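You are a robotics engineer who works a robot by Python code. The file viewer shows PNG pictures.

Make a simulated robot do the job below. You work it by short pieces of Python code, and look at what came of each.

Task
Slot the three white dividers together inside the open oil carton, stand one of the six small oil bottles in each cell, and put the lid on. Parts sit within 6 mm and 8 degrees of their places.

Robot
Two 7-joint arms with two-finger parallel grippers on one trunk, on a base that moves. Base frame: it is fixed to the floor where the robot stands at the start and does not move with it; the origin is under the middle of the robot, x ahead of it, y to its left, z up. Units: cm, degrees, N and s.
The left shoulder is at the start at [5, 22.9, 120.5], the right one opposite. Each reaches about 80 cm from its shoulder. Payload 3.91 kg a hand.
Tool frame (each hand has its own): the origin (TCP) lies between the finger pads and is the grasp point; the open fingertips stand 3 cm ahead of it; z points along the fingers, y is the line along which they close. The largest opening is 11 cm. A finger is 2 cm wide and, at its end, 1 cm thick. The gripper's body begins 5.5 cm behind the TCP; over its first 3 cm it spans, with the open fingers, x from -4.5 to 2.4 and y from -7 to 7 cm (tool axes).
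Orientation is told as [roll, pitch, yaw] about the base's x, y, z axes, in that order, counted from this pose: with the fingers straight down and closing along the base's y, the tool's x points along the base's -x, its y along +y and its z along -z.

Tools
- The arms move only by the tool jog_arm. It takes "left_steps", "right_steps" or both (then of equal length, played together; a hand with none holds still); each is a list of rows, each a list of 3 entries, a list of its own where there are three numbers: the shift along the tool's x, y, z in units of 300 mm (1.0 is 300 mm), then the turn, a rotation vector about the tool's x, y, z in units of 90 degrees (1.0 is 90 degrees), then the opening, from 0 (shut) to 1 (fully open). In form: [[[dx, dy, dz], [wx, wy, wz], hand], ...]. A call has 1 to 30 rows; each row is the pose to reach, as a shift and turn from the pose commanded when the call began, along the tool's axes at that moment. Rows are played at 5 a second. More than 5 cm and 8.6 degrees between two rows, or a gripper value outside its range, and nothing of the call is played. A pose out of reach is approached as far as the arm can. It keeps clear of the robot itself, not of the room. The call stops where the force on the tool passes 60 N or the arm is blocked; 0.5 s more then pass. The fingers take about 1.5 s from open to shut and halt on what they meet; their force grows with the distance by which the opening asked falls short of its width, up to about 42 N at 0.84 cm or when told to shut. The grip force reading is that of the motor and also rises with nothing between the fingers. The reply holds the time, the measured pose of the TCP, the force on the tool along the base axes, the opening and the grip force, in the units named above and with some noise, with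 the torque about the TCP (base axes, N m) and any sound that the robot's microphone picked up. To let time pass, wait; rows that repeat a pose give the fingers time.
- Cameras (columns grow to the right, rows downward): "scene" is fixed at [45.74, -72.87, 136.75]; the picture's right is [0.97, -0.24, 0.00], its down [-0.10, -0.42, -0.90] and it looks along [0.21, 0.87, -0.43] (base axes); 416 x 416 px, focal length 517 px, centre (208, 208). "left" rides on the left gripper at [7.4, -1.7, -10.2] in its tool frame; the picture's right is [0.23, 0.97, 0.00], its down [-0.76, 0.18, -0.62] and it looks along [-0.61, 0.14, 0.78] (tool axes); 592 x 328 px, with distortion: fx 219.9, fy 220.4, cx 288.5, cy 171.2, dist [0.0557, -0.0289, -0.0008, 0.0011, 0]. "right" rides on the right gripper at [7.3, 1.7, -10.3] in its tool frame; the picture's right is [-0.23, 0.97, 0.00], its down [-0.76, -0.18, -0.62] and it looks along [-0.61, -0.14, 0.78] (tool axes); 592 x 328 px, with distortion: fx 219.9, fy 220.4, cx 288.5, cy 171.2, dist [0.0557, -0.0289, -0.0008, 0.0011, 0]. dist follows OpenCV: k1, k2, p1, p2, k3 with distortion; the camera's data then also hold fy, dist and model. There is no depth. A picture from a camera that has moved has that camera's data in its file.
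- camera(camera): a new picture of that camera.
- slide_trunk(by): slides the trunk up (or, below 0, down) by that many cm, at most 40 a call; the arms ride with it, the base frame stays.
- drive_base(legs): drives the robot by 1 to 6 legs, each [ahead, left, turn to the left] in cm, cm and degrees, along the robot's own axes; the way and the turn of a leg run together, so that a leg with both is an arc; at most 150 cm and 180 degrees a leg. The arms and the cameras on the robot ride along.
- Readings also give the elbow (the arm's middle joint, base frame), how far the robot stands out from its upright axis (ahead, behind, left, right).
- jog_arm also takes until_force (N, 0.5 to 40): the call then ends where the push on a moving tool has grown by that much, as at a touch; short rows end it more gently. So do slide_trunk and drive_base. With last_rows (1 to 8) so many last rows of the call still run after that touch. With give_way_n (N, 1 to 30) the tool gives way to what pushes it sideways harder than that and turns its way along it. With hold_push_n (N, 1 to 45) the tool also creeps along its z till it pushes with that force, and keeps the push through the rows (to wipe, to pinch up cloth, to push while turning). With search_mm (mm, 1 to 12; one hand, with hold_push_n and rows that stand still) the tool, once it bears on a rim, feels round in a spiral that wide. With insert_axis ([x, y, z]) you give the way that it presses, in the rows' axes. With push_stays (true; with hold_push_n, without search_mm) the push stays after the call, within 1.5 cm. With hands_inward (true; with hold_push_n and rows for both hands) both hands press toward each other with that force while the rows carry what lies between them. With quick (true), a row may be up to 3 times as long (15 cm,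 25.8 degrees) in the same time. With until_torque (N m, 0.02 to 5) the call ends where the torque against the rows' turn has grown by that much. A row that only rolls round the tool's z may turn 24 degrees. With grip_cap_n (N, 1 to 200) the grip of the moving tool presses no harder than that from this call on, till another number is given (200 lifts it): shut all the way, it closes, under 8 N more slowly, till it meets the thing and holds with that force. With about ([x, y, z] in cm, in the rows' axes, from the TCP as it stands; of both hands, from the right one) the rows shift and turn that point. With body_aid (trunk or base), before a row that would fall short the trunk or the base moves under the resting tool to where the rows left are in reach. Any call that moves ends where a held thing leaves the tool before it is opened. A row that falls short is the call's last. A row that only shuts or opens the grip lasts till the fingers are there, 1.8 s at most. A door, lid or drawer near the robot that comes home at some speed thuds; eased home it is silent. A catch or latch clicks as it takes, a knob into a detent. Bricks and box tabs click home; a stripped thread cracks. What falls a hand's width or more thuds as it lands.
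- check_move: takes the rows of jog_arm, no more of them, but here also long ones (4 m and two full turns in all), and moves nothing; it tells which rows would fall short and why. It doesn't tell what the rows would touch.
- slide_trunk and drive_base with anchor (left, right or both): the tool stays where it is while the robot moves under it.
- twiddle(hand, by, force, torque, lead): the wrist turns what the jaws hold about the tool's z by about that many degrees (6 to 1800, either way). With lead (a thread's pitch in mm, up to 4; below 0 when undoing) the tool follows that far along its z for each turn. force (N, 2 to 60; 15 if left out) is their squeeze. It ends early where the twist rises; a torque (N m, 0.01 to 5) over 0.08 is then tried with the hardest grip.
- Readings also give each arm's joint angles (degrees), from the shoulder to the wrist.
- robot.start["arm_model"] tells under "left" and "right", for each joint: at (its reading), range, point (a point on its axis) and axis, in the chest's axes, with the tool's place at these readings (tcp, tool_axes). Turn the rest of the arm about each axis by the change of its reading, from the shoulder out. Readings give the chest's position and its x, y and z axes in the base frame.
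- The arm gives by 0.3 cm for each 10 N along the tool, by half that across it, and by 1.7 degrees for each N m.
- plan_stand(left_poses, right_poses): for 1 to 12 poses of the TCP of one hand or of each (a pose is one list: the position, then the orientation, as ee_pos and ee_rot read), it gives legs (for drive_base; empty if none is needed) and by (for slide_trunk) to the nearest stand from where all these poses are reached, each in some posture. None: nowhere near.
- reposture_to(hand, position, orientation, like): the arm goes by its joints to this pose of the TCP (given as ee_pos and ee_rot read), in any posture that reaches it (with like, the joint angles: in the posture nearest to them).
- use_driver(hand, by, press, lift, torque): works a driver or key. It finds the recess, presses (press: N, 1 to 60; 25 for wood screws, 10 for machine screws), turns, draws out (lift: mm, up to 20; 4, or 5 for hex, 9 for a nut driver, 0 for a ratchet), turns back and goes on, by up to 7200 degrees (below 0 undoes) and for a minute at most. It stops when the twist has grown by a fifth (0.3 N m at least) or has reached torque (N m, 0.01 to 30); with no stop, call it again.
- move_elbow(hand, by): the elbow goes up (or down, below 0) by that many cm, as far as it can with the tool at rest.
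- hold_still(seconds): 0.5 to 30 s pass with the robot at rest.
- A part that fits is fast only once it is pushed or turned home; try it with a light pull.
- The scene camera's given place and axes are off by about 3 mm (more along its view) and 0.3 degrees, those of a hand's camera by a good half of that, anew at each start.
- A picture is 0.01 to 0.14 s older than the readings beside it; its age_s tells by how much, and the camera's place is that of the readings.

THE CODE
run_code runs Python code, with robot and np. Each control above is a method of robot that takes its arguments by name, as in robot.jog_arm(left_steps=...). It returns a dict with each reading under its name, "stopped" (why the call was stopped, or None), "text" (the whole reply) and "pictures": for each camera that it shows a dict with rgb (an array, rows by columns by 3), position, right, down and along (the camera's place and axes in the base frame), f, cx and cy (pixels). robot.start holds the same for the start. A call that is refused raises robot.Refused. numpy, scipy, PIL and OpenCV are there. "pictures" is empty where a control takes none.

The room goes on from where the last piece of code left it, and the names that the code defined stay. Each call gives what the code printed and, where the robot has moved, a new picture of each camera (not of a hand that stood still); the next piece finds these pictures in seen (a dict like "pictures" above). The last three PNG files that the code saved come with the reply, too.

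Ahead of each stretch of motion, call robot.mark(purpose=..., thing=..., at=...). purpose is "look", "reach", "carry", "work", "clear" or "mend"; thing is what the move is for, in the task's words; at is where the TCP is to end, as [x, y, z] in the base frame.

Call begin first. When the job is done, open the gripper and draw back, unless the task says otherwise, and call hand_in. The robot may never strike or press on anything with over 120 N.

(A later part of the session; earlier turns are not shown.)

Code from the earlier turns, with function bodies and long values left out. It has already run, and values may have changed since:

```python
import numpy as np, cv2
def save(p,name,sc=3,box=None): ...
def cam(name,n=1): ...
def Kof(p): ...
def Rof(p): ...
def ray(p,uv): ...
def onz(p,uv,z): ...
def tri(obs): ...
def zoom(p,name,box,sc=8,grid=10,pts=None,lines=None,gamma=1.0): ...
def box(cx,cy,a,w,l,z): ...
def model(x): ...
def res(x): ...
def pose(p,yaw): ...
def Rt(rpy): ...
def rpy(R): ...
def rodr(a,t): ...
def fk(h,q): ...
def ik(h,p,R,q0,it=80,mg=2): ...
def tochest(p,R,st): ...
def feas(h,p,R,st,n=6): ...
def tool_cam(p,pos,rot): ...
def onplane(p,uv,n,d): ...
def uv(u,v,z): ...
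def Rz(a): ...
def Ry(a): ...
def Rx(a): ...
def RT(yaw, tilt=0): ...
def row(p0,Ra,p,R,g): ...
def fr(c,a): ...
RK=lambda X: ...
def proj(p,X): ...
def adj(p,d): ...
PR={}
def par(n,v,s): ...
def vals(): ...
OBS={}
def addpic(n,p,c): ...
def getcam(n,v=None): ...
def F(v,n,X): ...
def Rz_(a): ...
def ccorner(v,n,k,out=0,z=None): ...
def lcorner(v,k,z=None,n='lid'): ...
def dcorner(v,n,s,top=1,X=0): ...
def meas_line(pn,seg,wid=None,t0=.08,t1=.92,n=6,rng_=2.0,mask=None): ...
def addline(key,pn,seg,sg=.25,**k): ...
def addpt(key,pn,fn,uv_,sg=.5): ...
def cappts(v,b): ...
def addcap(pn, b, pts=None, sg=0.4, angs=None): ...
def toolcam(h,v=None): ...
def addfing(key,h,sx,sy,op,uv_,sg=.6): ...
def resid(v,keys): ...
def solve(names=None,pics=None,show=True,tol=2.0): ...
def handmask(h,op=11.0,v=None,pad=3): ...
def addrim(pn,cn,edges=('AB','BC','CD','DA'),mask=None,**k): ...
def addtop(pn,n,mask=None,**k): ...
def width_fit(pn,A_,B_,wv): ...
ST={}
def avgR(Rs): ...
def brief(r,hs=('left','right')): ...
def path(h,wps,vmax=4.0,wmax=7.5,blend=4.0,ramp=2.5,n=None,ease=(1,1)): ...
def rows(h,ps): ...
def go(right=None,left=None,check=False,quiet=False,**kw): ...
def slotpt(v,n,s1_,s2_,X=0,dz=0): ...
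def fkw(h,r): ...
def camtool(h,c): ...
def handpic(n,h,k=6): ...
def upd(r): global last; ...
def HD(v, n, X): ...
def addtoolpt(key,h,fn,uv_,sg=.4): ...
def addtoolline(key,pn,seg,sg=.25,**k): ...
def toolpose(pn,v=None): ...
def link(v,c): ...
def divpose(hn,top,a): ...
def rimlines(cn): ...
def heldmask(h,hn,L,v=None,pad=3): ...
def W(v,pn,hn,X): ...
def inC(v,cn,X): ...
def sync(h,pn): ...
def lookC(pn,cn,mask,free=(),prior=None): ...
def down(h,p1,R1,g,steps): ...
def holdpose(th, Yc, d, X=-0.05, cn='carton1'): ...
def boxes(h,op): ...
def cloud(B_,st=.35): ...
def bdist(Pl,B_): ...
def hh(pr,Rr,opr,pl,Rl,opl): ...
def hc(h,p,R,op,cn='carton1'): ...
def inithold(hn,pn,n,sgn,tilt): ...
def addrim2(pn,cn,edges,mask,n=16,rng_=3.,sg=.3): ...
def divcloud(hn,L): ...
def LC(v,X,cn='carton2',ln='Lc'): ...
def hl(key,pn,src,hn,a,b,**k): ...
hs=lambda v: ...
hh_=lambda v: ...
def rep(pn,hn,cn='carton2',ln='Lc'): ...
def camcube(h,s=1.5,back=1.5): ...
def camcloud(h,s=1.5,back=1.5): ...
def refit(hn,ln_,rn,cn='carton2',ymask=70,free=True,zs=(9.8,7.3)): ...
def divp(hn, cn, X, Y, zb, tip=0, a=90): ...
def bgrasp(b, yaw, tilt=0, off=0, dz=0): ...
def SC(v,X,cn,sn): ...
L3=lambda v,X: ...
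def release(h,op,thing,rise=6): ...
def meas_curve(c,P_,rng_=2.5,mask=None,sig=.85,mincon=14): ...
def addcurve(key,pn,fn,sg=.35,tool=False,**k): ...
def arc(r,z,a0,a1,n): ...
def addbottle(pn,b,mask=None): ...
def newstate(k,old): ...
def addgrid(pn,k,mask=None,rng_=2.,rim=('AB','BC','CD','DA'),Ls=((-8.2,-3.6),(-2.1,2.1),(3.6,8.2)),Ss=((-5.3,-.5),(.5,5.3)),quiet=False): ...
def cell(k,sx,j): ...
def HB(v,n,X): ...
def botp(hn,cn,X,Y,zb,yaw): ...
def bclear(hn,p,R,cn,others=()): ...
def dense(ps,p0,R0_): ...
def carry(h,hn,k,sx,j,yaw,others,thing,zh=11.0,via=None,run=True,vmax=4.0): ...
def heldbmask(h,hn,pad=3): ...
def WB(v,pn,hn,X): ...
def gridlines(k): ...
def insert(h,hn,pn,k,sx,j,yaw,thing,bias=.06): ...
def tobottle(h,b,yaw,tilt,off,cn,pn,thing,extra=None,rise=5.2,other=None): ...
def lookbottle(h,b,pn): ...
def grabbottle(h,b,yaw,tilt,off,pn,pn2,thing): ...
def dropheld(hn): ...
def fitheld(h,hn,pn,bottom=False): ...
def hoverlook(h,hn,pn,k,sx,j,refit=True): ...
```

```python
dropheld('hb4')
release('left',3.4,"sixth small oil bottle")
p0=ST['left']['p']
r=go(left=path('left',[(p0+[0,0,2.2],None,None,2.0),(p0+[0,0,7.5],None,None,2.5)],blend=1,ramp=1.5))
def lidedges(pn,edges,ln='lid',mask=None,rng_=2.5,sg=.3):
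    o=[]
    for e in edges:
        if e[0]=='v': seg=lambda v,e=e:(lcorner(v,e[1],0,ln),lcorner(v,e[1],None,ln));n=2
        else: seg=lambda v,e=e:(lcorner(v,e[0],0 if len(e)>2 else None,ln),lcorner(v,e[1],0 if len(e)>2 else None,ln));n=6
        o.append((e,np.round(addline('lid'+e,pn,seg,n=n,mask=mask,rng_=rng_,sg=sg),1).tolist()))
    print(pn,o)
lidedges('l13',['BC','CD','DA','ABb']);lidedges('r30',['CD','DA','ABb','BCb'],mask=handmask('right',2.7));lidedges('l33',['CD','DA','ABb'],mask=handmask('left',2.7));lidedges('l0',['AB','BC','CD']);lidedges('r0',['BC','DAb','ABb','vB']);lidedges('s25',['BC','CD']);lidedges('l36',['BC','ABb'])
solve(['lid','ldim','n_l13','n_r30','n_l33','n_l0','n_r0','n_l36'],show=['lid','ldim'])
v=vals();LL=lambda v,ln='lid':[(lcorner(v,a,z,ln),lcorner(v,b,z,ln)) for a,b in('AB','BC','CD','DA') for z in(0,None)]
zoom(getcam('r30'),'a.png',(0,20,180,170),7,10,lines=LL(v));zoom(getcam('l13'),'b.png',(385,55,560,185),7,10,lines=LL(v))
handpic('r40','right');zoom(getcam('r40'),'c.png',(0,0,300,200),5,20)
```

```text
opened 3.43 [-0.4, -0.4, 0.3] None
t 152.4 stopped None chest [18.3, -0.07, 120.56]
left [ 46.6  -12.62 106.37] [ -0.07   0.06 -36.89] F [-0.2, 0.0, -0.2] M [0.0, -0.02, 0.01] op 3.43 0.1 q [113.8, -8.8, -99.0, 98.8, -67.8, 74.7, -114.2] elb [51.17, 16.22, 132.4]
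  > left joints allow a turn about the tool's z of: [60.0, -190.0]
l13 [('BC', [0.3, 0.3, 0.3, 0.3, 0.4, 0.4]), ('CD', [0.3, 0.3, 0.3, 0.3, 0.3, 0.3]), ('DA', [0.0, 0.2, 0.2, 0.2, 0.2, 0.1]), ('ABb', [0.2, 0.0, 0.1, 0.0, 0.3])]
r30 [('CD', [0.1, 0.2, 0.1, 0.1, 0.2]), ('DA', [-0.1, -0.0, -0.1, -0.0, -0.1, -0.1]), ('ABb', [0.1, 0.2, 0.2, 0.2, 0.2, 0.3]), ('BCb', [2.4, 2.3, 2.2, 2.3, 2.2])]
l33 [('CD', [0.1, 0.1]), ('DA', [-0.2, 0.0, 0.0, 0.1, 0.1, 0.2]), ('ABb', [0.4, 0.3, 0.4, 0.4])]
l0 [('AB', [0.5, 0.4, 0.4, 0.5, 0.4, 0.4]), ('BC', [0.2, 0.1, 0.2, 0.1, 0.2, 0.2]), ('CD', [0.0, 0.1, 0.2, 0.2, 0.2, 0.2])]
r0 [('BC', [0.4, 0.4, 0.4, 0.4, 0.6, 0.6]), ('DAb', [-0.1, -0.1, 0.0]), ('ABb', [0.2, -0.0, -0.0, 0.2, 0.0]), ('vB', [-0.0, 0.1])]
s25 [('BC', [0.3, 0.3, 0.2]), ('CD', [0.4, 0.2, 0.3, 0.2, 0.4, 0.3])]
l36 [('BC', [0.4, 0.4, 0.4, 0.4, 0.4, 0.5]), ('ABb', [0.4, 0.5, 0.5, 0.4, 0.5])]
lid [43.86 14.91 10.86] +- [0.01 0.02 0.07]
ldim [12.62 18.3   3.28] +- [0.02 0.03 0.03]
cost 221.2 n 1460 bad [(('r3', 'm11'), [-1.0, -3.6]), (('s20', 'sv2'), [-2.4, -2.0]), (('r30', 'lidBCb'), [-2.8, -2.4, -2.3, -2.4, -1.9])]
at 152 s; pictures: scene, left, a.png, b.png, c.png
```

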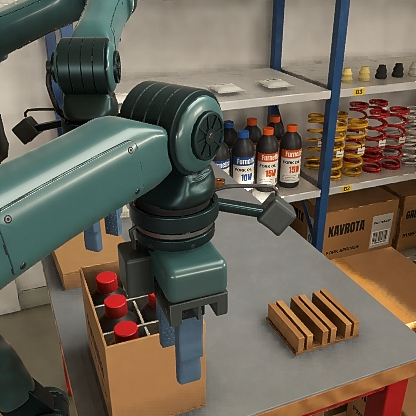

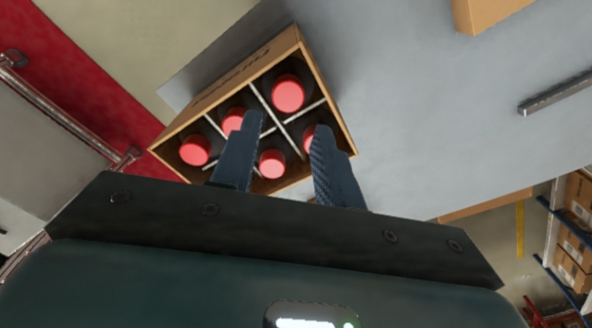

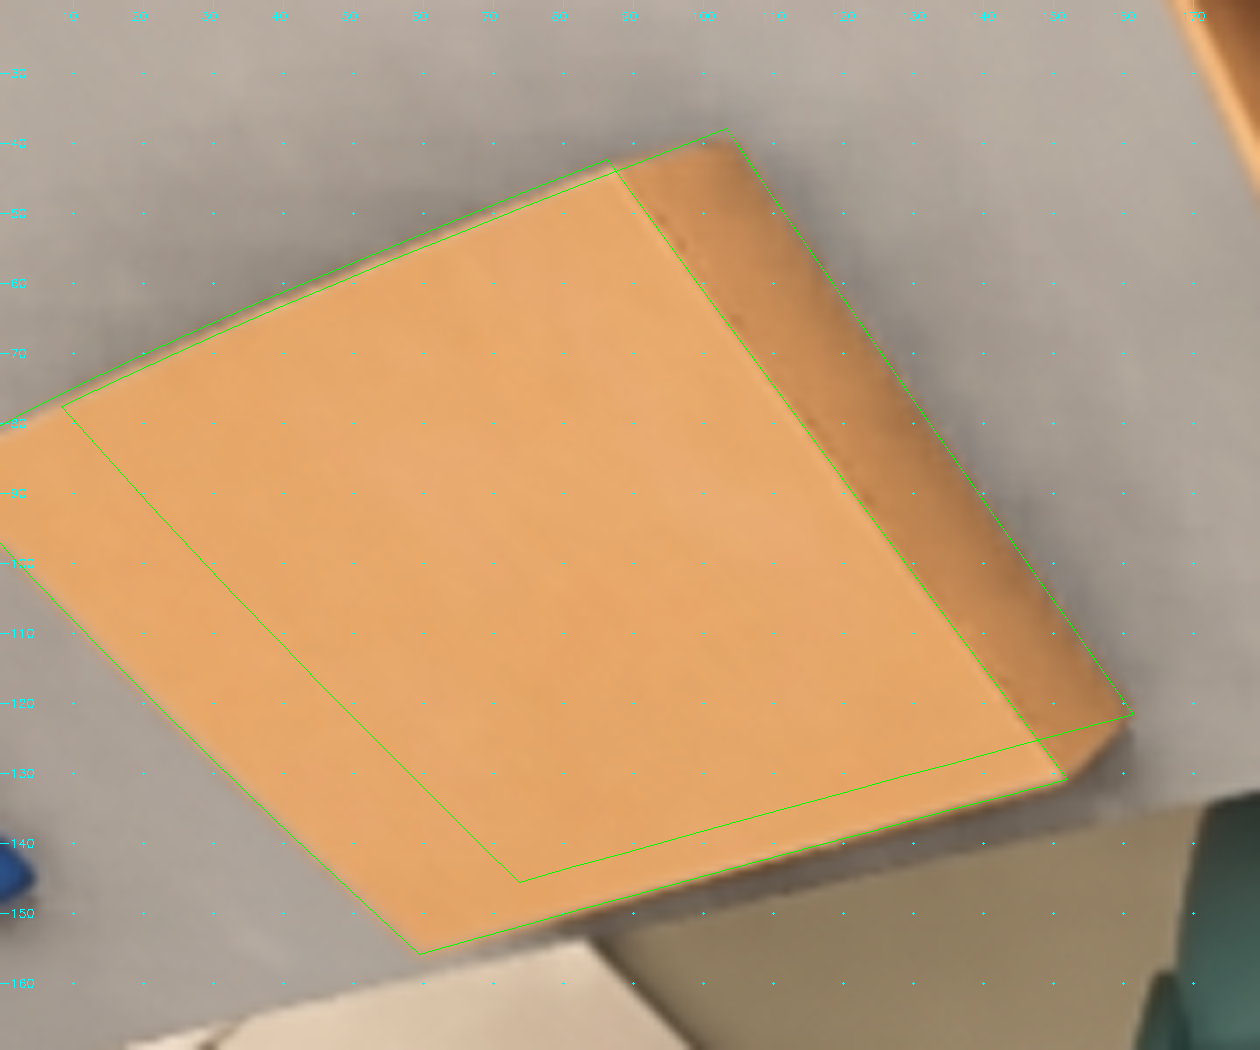

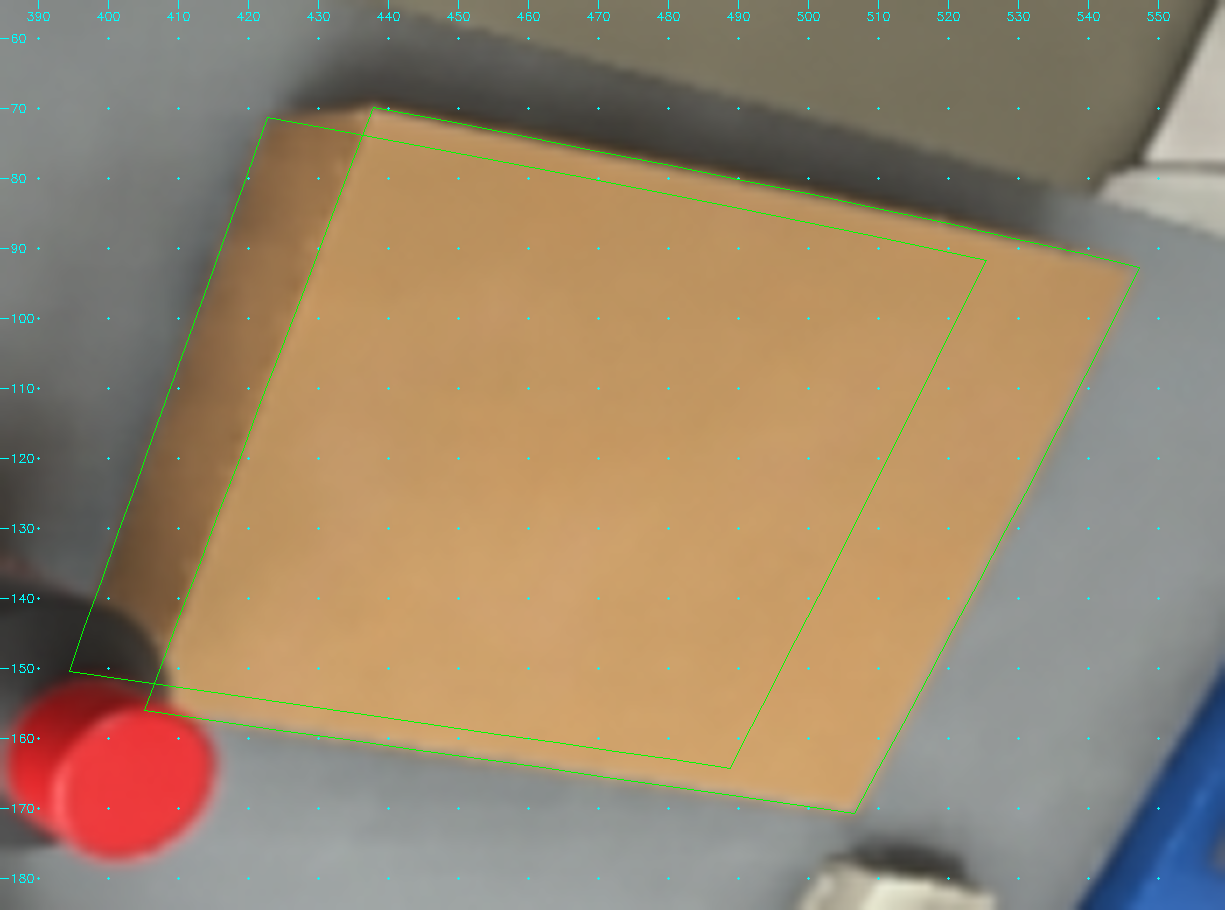

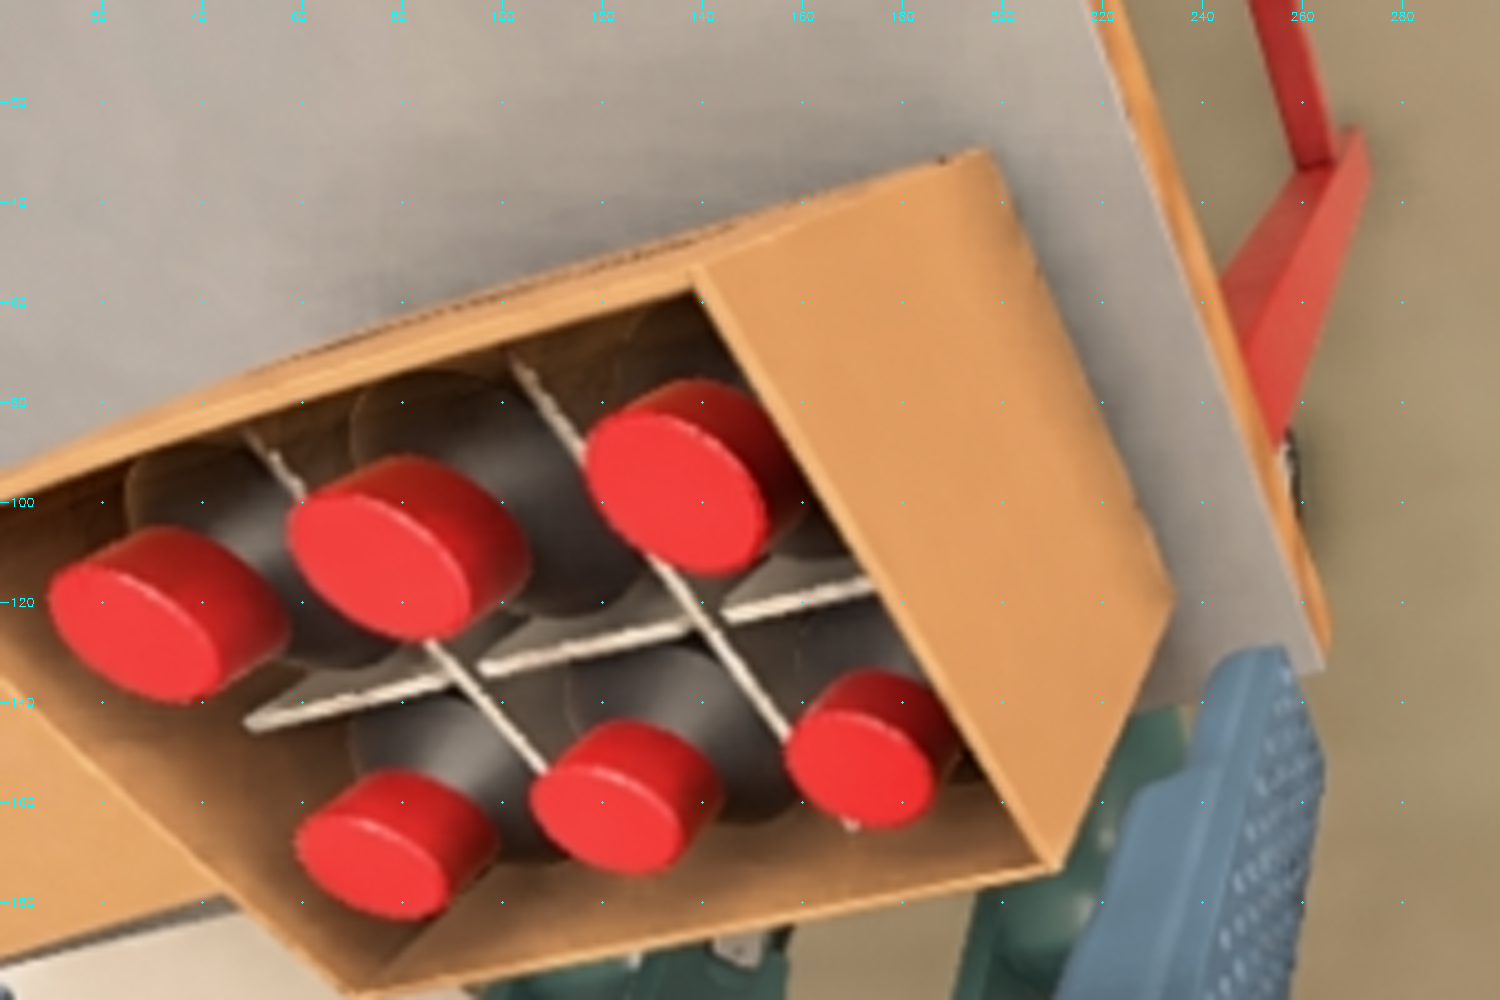

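```python
OBS.pop(('r30','lidBCb'));solve(['lid','ldim','n_l13','n_r30','n_l33','n_l0','n_r0','n_l36'],show=['lid','ldim'])
v=vals();st=(8.3,0,0,120.5)
for fr_,z in(('lid',3.75),('lid',19.5),('carton7',19.5),('carton7',13.8)):
    a=v[fr_][2];print(fr_,z,feas('left',F(v,fr_,[0,10.15,z]),RT(a),st),feas('right',F(v,fr_,[0,-10.15,z]),RT(a-180),st))
robot.mark(purpose="reach",thing="lid",at=F(v,'lid',[0,-10.15,3.75]).tolist())
r=robot.drive_base(legs=[[-10,0,0]]);upd(r);brief(r)
```

```text
lid [43.85 14.89 10.86] +- [0.01 0.02 0.07]
ldim [12.56 18.27  3.32] +- [0.02 0.03 0.03]
cost 199.6 n 1455 bad [(('r3', 'm11'), [-1.0, -3.6]), (('s20', 'sv2'), [-2.4, -2.0])]
lid 3.75 (array([ 103.61,   57.35, -133.72,  125.83, -103.82,   59.8 ,  -99.75]), np.float64(0.0012638297877495053)) (array([  59.79,    6.62,  -80.24,   93.87, -119.77,   97.06,   71.89]), np.float64(0.0012783018776654164))
lid 19.5 (array([ 123.86,   64.5 , -121.04,  131.17,  -79.36,   81.03, -107.17]), np.float64(0.0003835793902572763)) (array([ 84.48,   6.66, -78.74,  98.45, -93.95, 101.27,  79.98]), np.float64(7.172992787900253e-05))
carton7 19.5 (array([ 113.93,   -1.14, -110.93,   88.07,  -63.91,   71.31,  -91.64]), np.float64(0.0036547156564364757)) (array([ 76.36,  58.88, -67.16, 109.66, -92.97, 102.77,  41.05]), np.float64(0.0002843048650197233))
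carton7 13.8 (array([ 108.32,   -2.66, -114.99,   88.2 ,  -69.07,   66.13,  -89.72]), np.float64(0.01087150126882041)) (array([ 68.38,  59.07, -67.93, 109.76, -99.22,  96.72,  40.03]), np.float64(0.0003091064361107111))
t 153.9 stopped None chest [8.4, 0.03, 120.58]
left [ 36.66 -12.61 106.33] [ -0.02   0.06 -36.9 ] F [-0.3, 0.1, -0.2] M [0.01, 0.0, -0.03] op 3.43 0.0 q [113.8, -8.8, -99.0, 98.8, -67.8, 74.7, -114.3] elb [41.33, 16.23, 132.3]
right [ 41.94 -35.94 106.05] [   0.18    0.13 -172.18] F [0.2, 0.1, -0.1] M [0.02, -0.02, -0.01] op 4.01 0.1 q [96.7, 85.2, -87.8, 125.1, -84.6, 97.0, 32.4] elb [18.09, -53.44, 121.08]
at 154 s; pictures: scene, right, left
```

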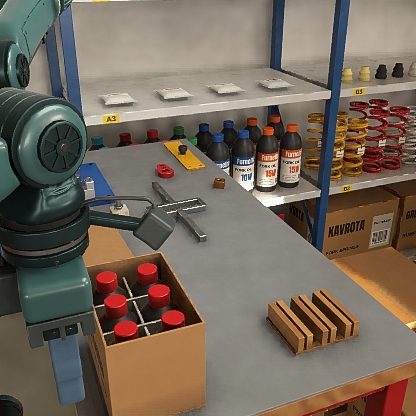

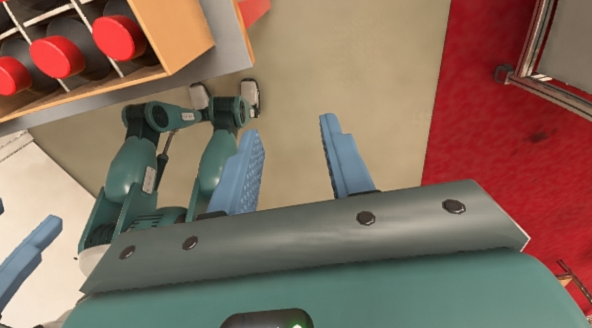

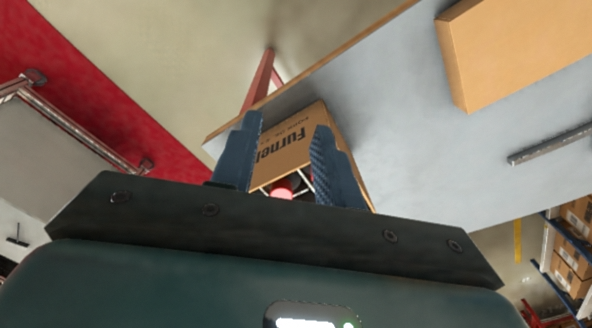

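```python
v=vals();aL=v['lid'][2]
pl=F(v,'lid',[0,10.85,3.75]);pr=F(v,'lid',[0,-10.85,3.75]);Rl=RT(aL);Rr=RT(aL-180)
psL=path('left',[(pl+[-.5,-2,15.5],RT(aL-5),0),(pl+[0,0,5],Rl,0),(pl,Rl,0,2.0)],blend=6,vmax=4.2)
psR=path('right',[(pr+[0,-2,16],Rr,0),(pr+[0,0,5],Rr,0),(pr,Rr,0,2.0)],blend=5,vmax=4.2)
n=max(len(psL),len(psR));print(len(psL),len(psR))
for i in range(n):
    a=psR[min(i,len(psR)-1)];b=psL[min(i,len(psL)-1)]
    print(a[0],b[0],'hh %.1f'%hh(a[0],a[1],a[2]*11,b[0],b[1],b[2]*11),'carton %.1f %.1f'%(hc('right',a[0],a[1],a[2]*11,'carton7'),hc('left',b[0],b[1],b[2]*11,'carton7')))
rr=go(right=psR,left=psL,check=True);assert 'every row' in rr['text']
robot.mark(purpose="reach",thing="lid",at=F(v,'lid',[0,-10.15,3.75]).tolist())
r=go(right=psR,left=psL)
cl=handpic('l41','left');cr=handpic('r41','right')
zoom(cl,'a.png',(0,0,592,260),2.6,20,lines=LL(v));zoom(cr,'b.png',(0,0,592,260),2.6,20,lines=LL(v))
s41=cam('scene',8);addpic('s41',s41,'scene');zoom(getcam('s41'),'c.png',(20,150,230,416),4.5,10,lines=rimlines('carton7'))
```

```text
17 17
[ 42.02 -35.12 106.02] [ 36.76 -11.82 106.29] hh 11.9 carton 7.6 6.3
[ 42.27 -32.67 105.95] [ 37.06  -9.48 106.16] hh 11.7 carton 6.1 6.5
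[ 42.7  -28.58 105.82] [ 37.56  -5.56 105.95] hh 11.3 carton 4.9 7.6
[ 43.12 -24.49 105.7 ] [ 38.07  -1.65 105.74] hh 11.0 carton 4.5 8.9
[ 43.55 -20.4  105.57] [ 38.57   2.27 105.53] hh 10.8 carton 4.3 11.6
[ 43.97 -16.3  105.45] [ 39.07   6.18 105.32] hh 10.6 carton 4.2 15.0
[ 44.39 -12.21 105.32] [ 39.57  10.1  105.1 ] hh 10.5 carton 4.1 18.5
[ 44.82  -8.12 105.2 ] [ 40.08  14.01 104.89] hh 10.3 carton 4.0 21.4
[ 45.24  -4.03 105.07] [ 40.58  17.94 104.68] hh 10.3 carton 5.6 24.7
[ 45.63  -0.26 104.57] [ 41.04  21.38 103.76] hh 10.0 carton 8.6 27.4
[ 45.84   2.19 102.53] [ 41.38  23.62 101.64] hh 9.9 carton 10.5 28.8
[45.89  3.32 98.93] [41.59 24.7  98.32] hh 9.9 carton 9.0 29.0
[45.89  3.9  95.34] [41.73 25.24 94.95] hh 9.9 carton 7.6 29.0
[45.89  4.19 92.54] [41.79 25.51 92.34] hh 9.9 carton 7.5 29.2
[45.89  4.23 90.45] [41.8  25.55 90.39] hh 9.9 carton 7.5 29.2
[45.89  4.23 89.27] [41.8  25.55 89.26] hh 9.9 carton 7.5 29.2
[45.89  4.23 88.88] [41.8  25.55 88.88] hh 9.9 carton 7.5 29.2
17 rows: every row is in reach
t 157.7 stopped None chest [8.42, 0.03, 120.59]
left [41.92 25.57 88.96] [-0.13  0.13 10.82] F [0.3, -0.4, 0.4] M [0.0, 0.01, -0.02] op 0.0 32.5 q [94.3, 62.6, -122.5, 126.0, -106.0, 65.8, -102.9] elb [29.28, 49.63, 120.54]
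right [46.03  4.22 88.77] [  -0.04    0.02 -169.19] F [-1.0, 0.4, -0.3] M [0.02, -0.02, 0.01] op 0.0 31.9 q [80.1, 7.3, -102.6, 94.6, -101.2, 77.2, 78.9] elb [43.9, -24.89, 114.95]
  > left joints allow a turn about the tool's z of: [70.0, -280.0]
  > right joints allow a turn about the tool's z of: [110.0, -250.0]
at 158 s; pictures: scene, right, left, a.png, b.png, c.png
```

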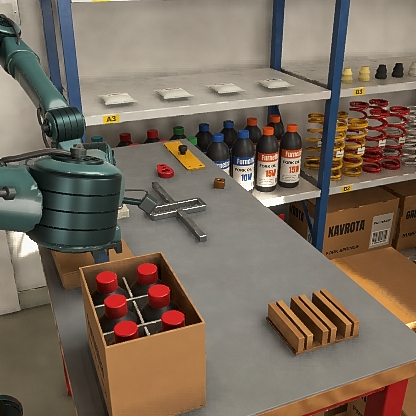

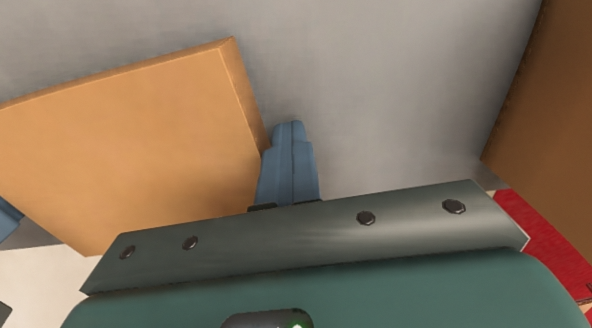

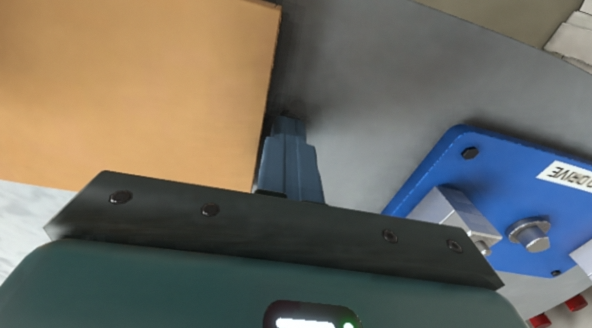

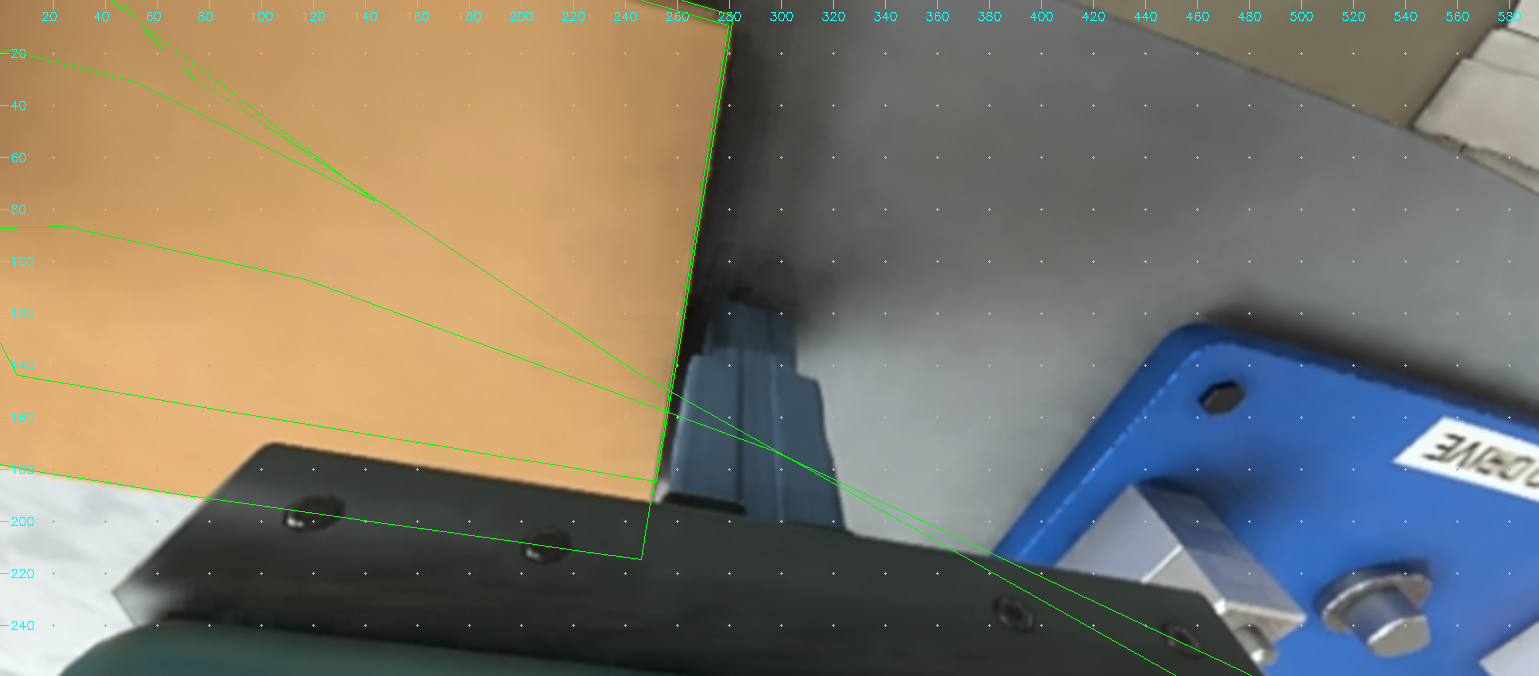

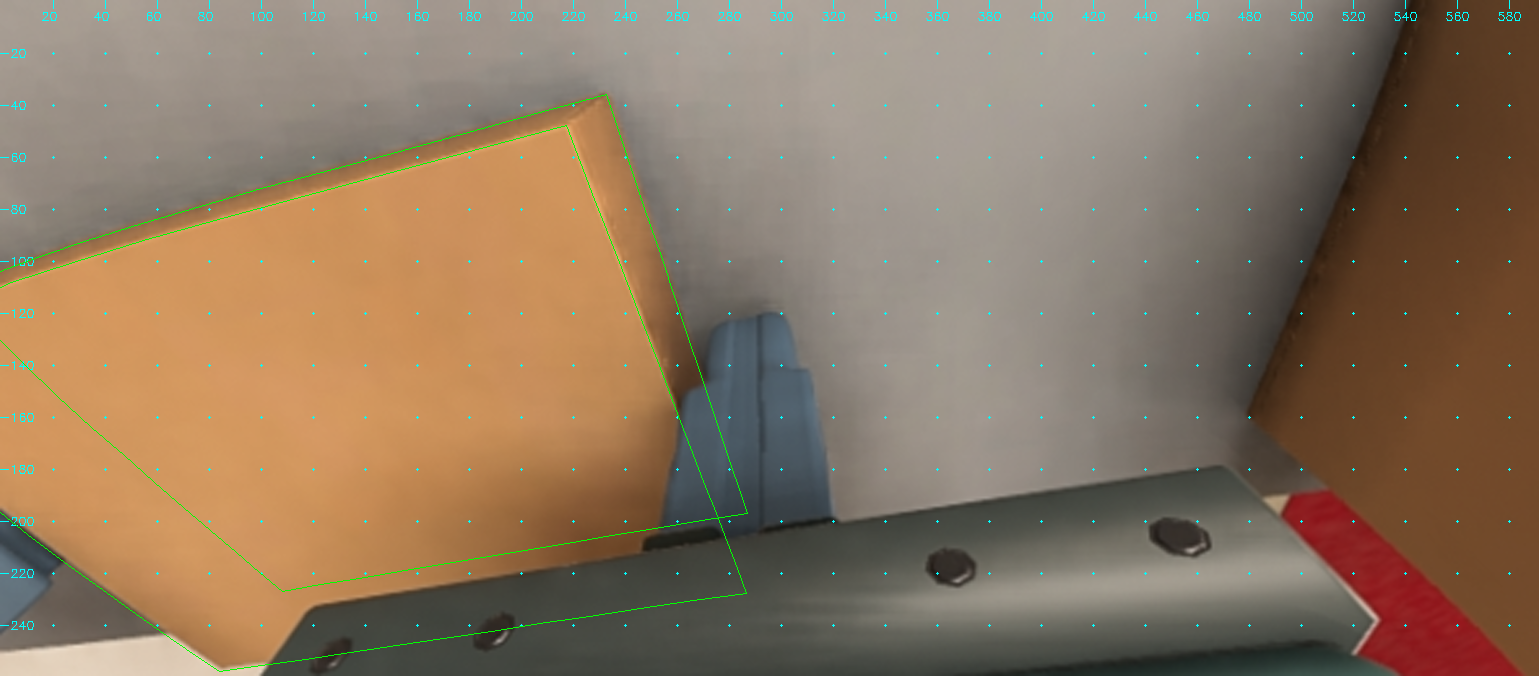

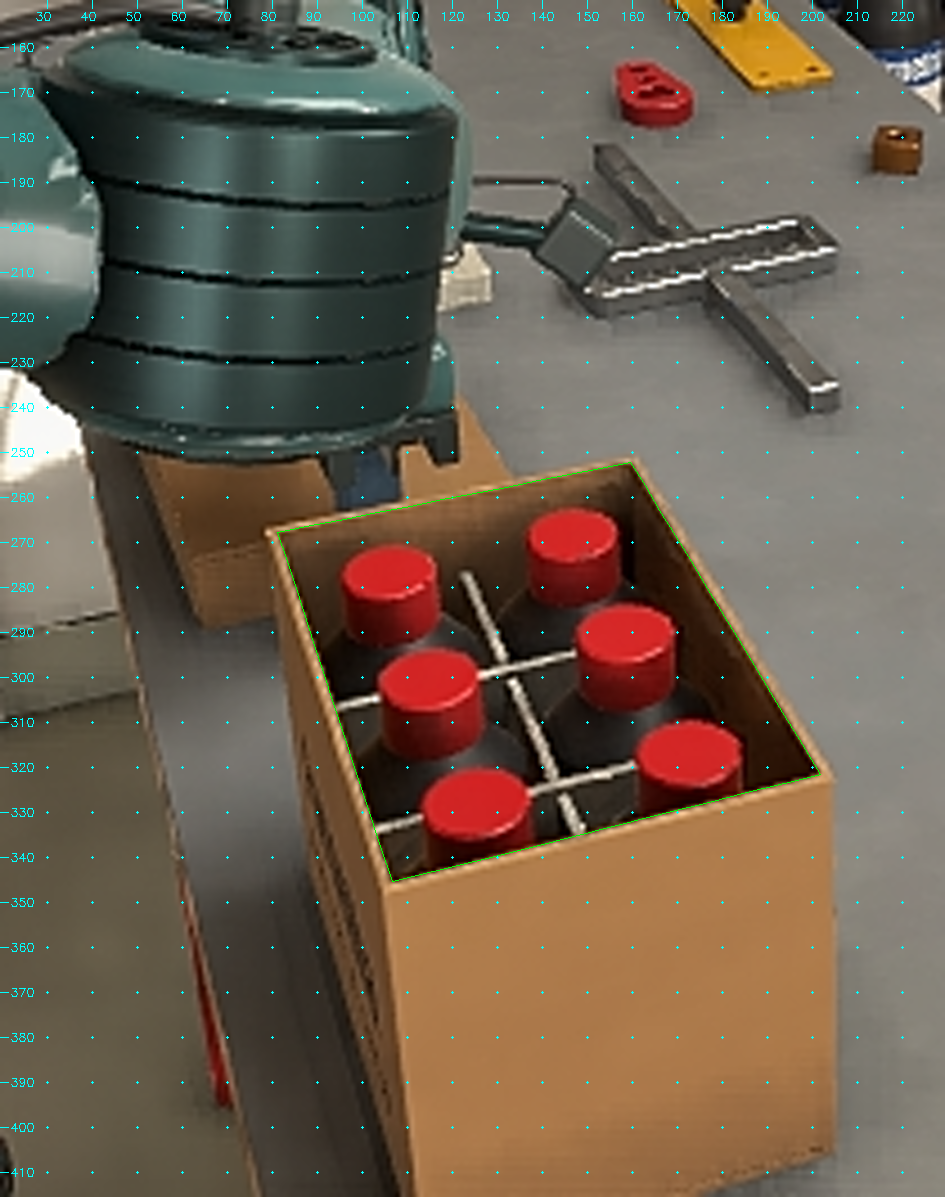

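```python
import inspect
v=vals()
for h,pn in(('left','l41'),('right','r41')):
    c=getcam(pn)
    zoom(c,f'/tmp/{pn}.png',(0,0,592,328),sc=2,grid=0,lines=LL(v))
c=getcam('s41');zoom(c,'/tmp/s41.png',(0,0,416,416),sc=2,grid=0)
```

```text
at 158 s; pictures: l41.png, r41.png, s41.png
```

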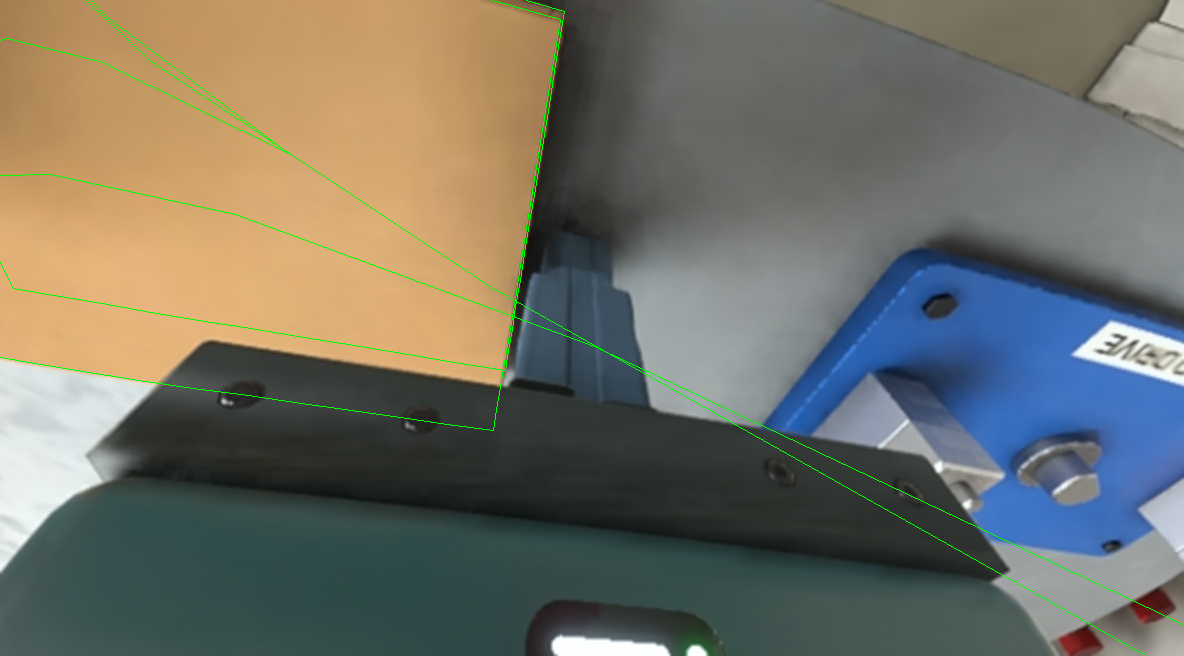

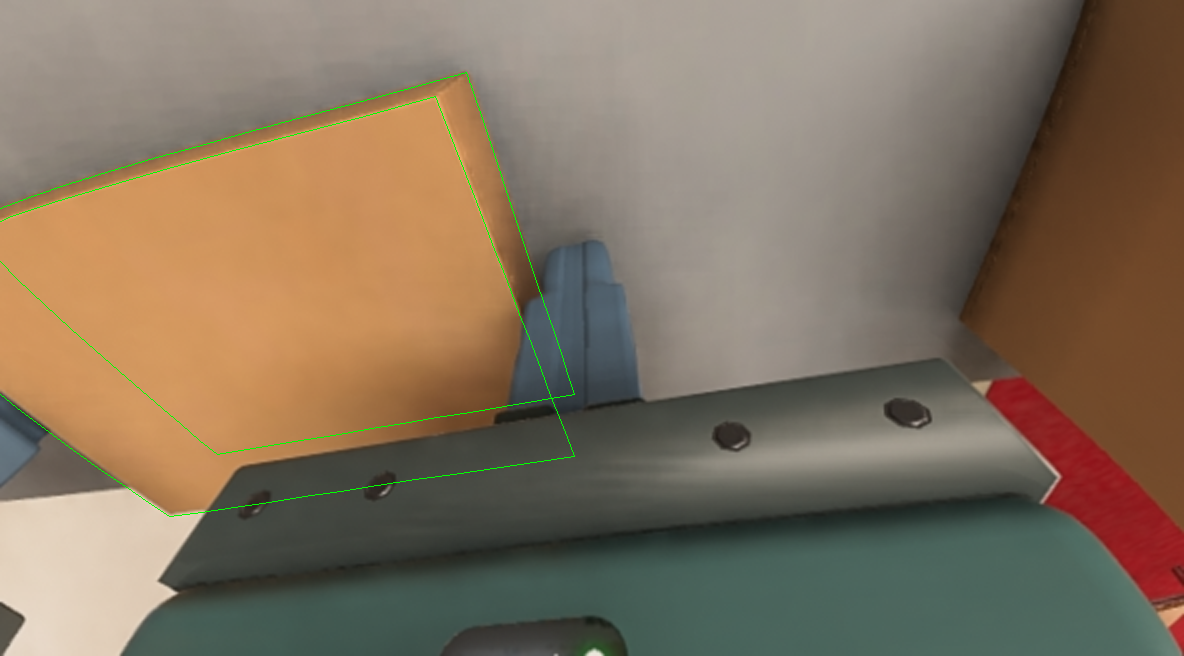

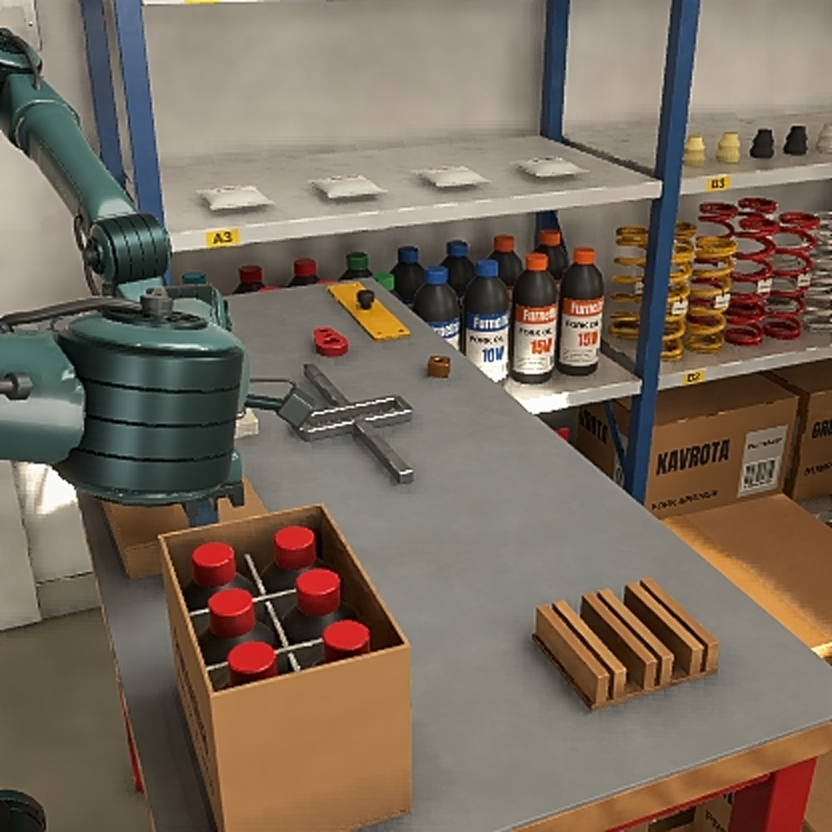

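```python
lidedges('l41',['CD','BC'],mask=handmask('left',0))
lidedges('r41',['AB','ABb','DA','DAb','vA'],mask=handmask('right',0))
print([k for k in PR if not k.startswith('n_')])
print([k for k in OBS if k[1].startswith('lid')])
v=vals()
for h,pn in(('left','l41'),('right','r41')):
    p,R=toolpose(pn);print(h,inC(v,'lid',p),rpy(R),inC(v,'lid',ST[h]['p']))
```

```text
l41 [('CD', [0.6, 0.8]), ('BC', [0.6])]
r41 [('AB', []), ('ABb', [0.8]), ('DA', []), ('DAb', []), ('vA', [])]
['m_scene', 'm_left', 'm_right', 'zt', 'cdim', 'carton0', 'ddim', 's1', 's2', 'L', 'bdim', 'b1', 'b2', 'b3', 'b4', 'b5', 'b6', 'lid', 'ldim', 'fing', 'mouth', 'hL', 'carton1', 'h1', 'carton2', 'Lc', 'h1b', 'h2', 'carton3', 'Lc3', 'Sc3', 'bsh', 'carton4', 'Lc4', 'Sa4', 'Sb4', 'hb3', 'hb1', 'hb2', 'hb6', 'carton5', 'Lc5', 'Sa5', 'Sb5', 'hb5', 'carton6', 'Lc6', 'Sa6', 'Sb6', 'hb4', 'carton7', 'Lc7', 'Sa7', 'Sb7']
[('l13', 'lidBC'), ('l13', 'lidCD'), ('l13', 'lidDA'), ('l13', 'lidABb'), ('r30', 'lidCD'), ('r30', 'lidDA'), ('r30', 'lidABb'), ('l33', 'lidCD'), ('l33', 'lidDA'), ('l33', 'lidABb'), ('l0', 'lidAB'), ('l0', 'lidBC'), ('l0', 'lidCD'), ('r0', 'lidBC'), ('r0', 'lidDAb'), ('r0', 'lidABb'), ('r0', 'lidvB'), ('s25', 'lidBC'), ('s25', 'lidCD'), ('l36', 'lidBC'), ('l36', 'lidABb'), ('l41', 'lidCD'), ('l41', 'lidBC'), ('r41', 'lidABb')]
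left [ 0.13 10.85  3.83] [-0.13  0.13 10.82] [ 0.13 10.85  3.83]
right [  0.13 -10.89   3.64] [  -0.04    0.02 -169.19] [  0.13 -10.89   3.64]
at 158 s; pictures: none, as the robot has not moved
```

```python
c=getcam('r41');zoom(c,'/tmp/a.png',(170,20,330,210),sc=6,grid=10,pts=[lcorner(v,k,z) for k in 'ABCD' for z in (0,None)])
c=getcam('l41');zoom(c,'/tmp/b.png',(200,0,340,210),sc=5,grid=10,pts=[lcorner(v,k,z) for k in 'ABCD' for z in (0,None)])
print(v['fing'],v['ldim'],v['cdim'],v['zt'])
for k in 'ABCD': print(k,proj(getcam('r41'),[lcorner(v,k,0),lcorner(v,k,None)]).round(1).tolist())
```

```text
[0.98 2.91 0.08] [12.56 18.27  3.32] [11.4  17.06 13.09] [85.13]
A [[287.0, 196.9], [286.7, 227.6]]
B [[232.8, 35.8], [217.4, 48.0]]
C [[-18.5, 111.0], [-53.1, 138.3]]
D [[108.1, 226.8], [84.0, 257.9]]
at 158 s; pictures: a.png, b.png
```

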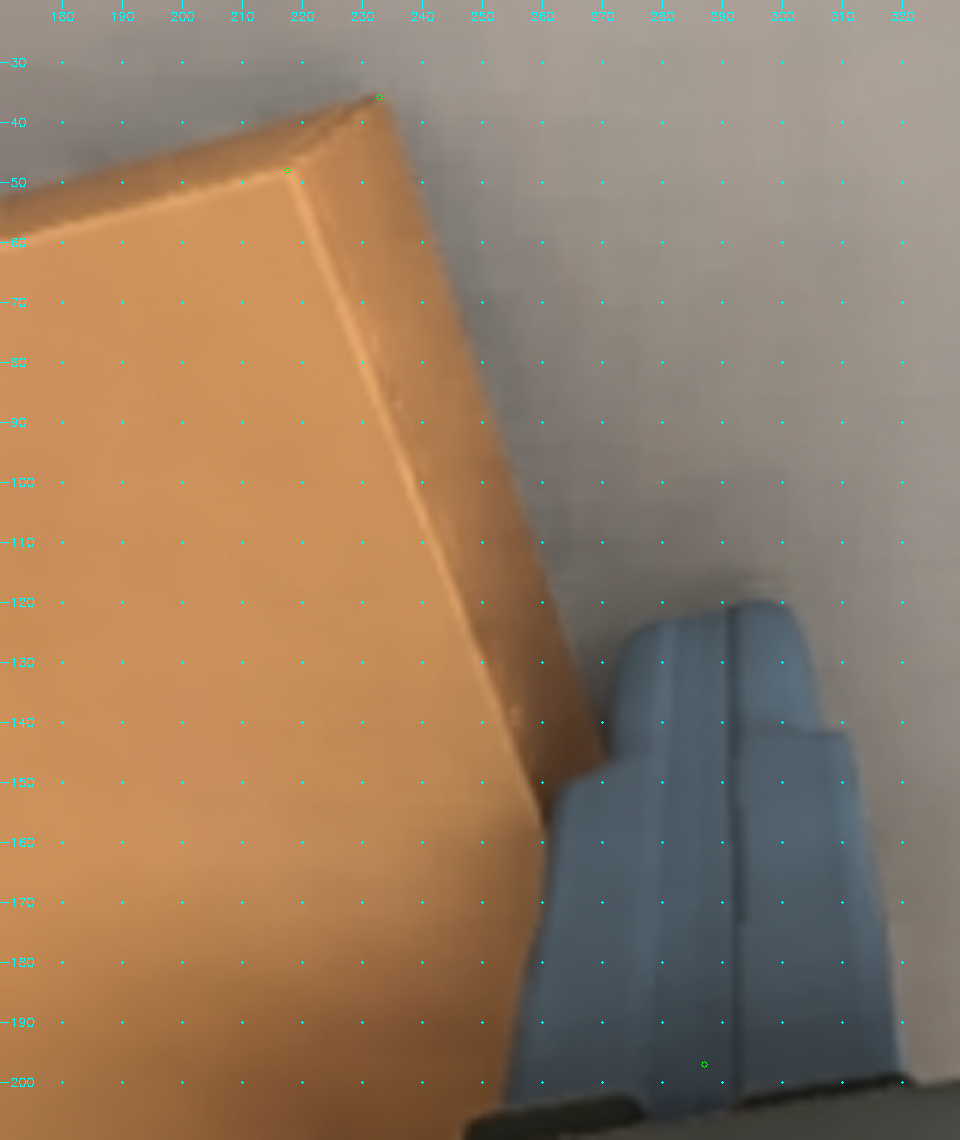

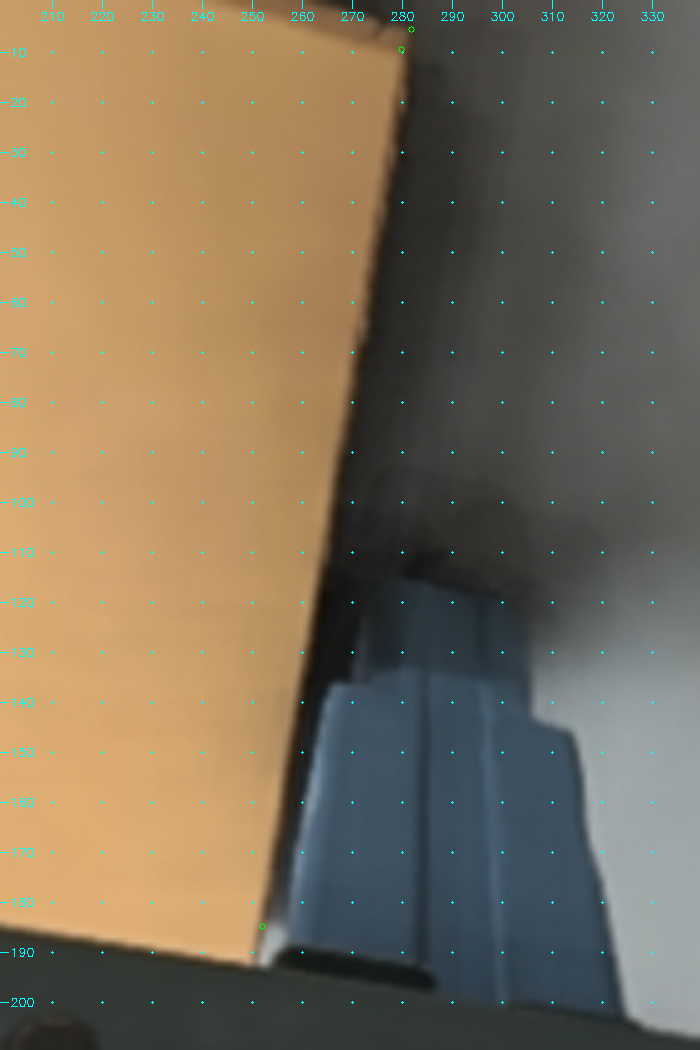

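```python
v=vals();ly=v['lid'][2]
pl=F(v,'lid',[0.03,10.2,3.8]);pr=F(v,'lid',[0.03,-10.2,3.8])
robot.mark(purpose='reach',thing='lid',at=pr.tolist())
r=go(right=path('right',[(pr,RT(ly-180),0)],n=3,ease=(0,1)),left=path('left',[(pl,RT(ly),0)],n=3,ease=(0,1)))
for h in('left','right'):print(h,inC(v,'lid',ST[h]['p']),np.array(r[h+'_ft_force'])@Rz_(ly))
```

```text
t 158.4 stopped None chest [8.42, 0.03, 120.59]
left [41.83 24.97 88.87] [ 0.31 -0.06 10.92] F [-0.4, -0.3, -0.3] M [0.04, -0.01, -0.01] op 0.0 32.3 q [93.9, 61.2, -122.3, 126.1, -106.6, 66.1, -101.1] elb [30.06, 49.39, 120.68]
right [45.78  4.89 89.03] [  -0.07    0.01 -169.24] F [1.1, 0.2, 1.2] M [-0.02, -0.02, 0.0] op 0.0 32.2 q [80.1, 6.3, -102.3, 94.2, -101.0, 77.5, 79.4] elb [43.88, -24.23, 114.78]
  > left joints allow a turn about the tool's z of: [70.0, -270.0]
  > right joints allow a turn about the tool's z of: [110.0, -250.0]
left [-0.08 10.28  3.74] [-0.45 -0.22 -0.3 ]
right [  0.02 -10.19   3.9 ] [ 1.12 -0.01  1.2 ]
at 158 s; pictures: scene, right, left
```

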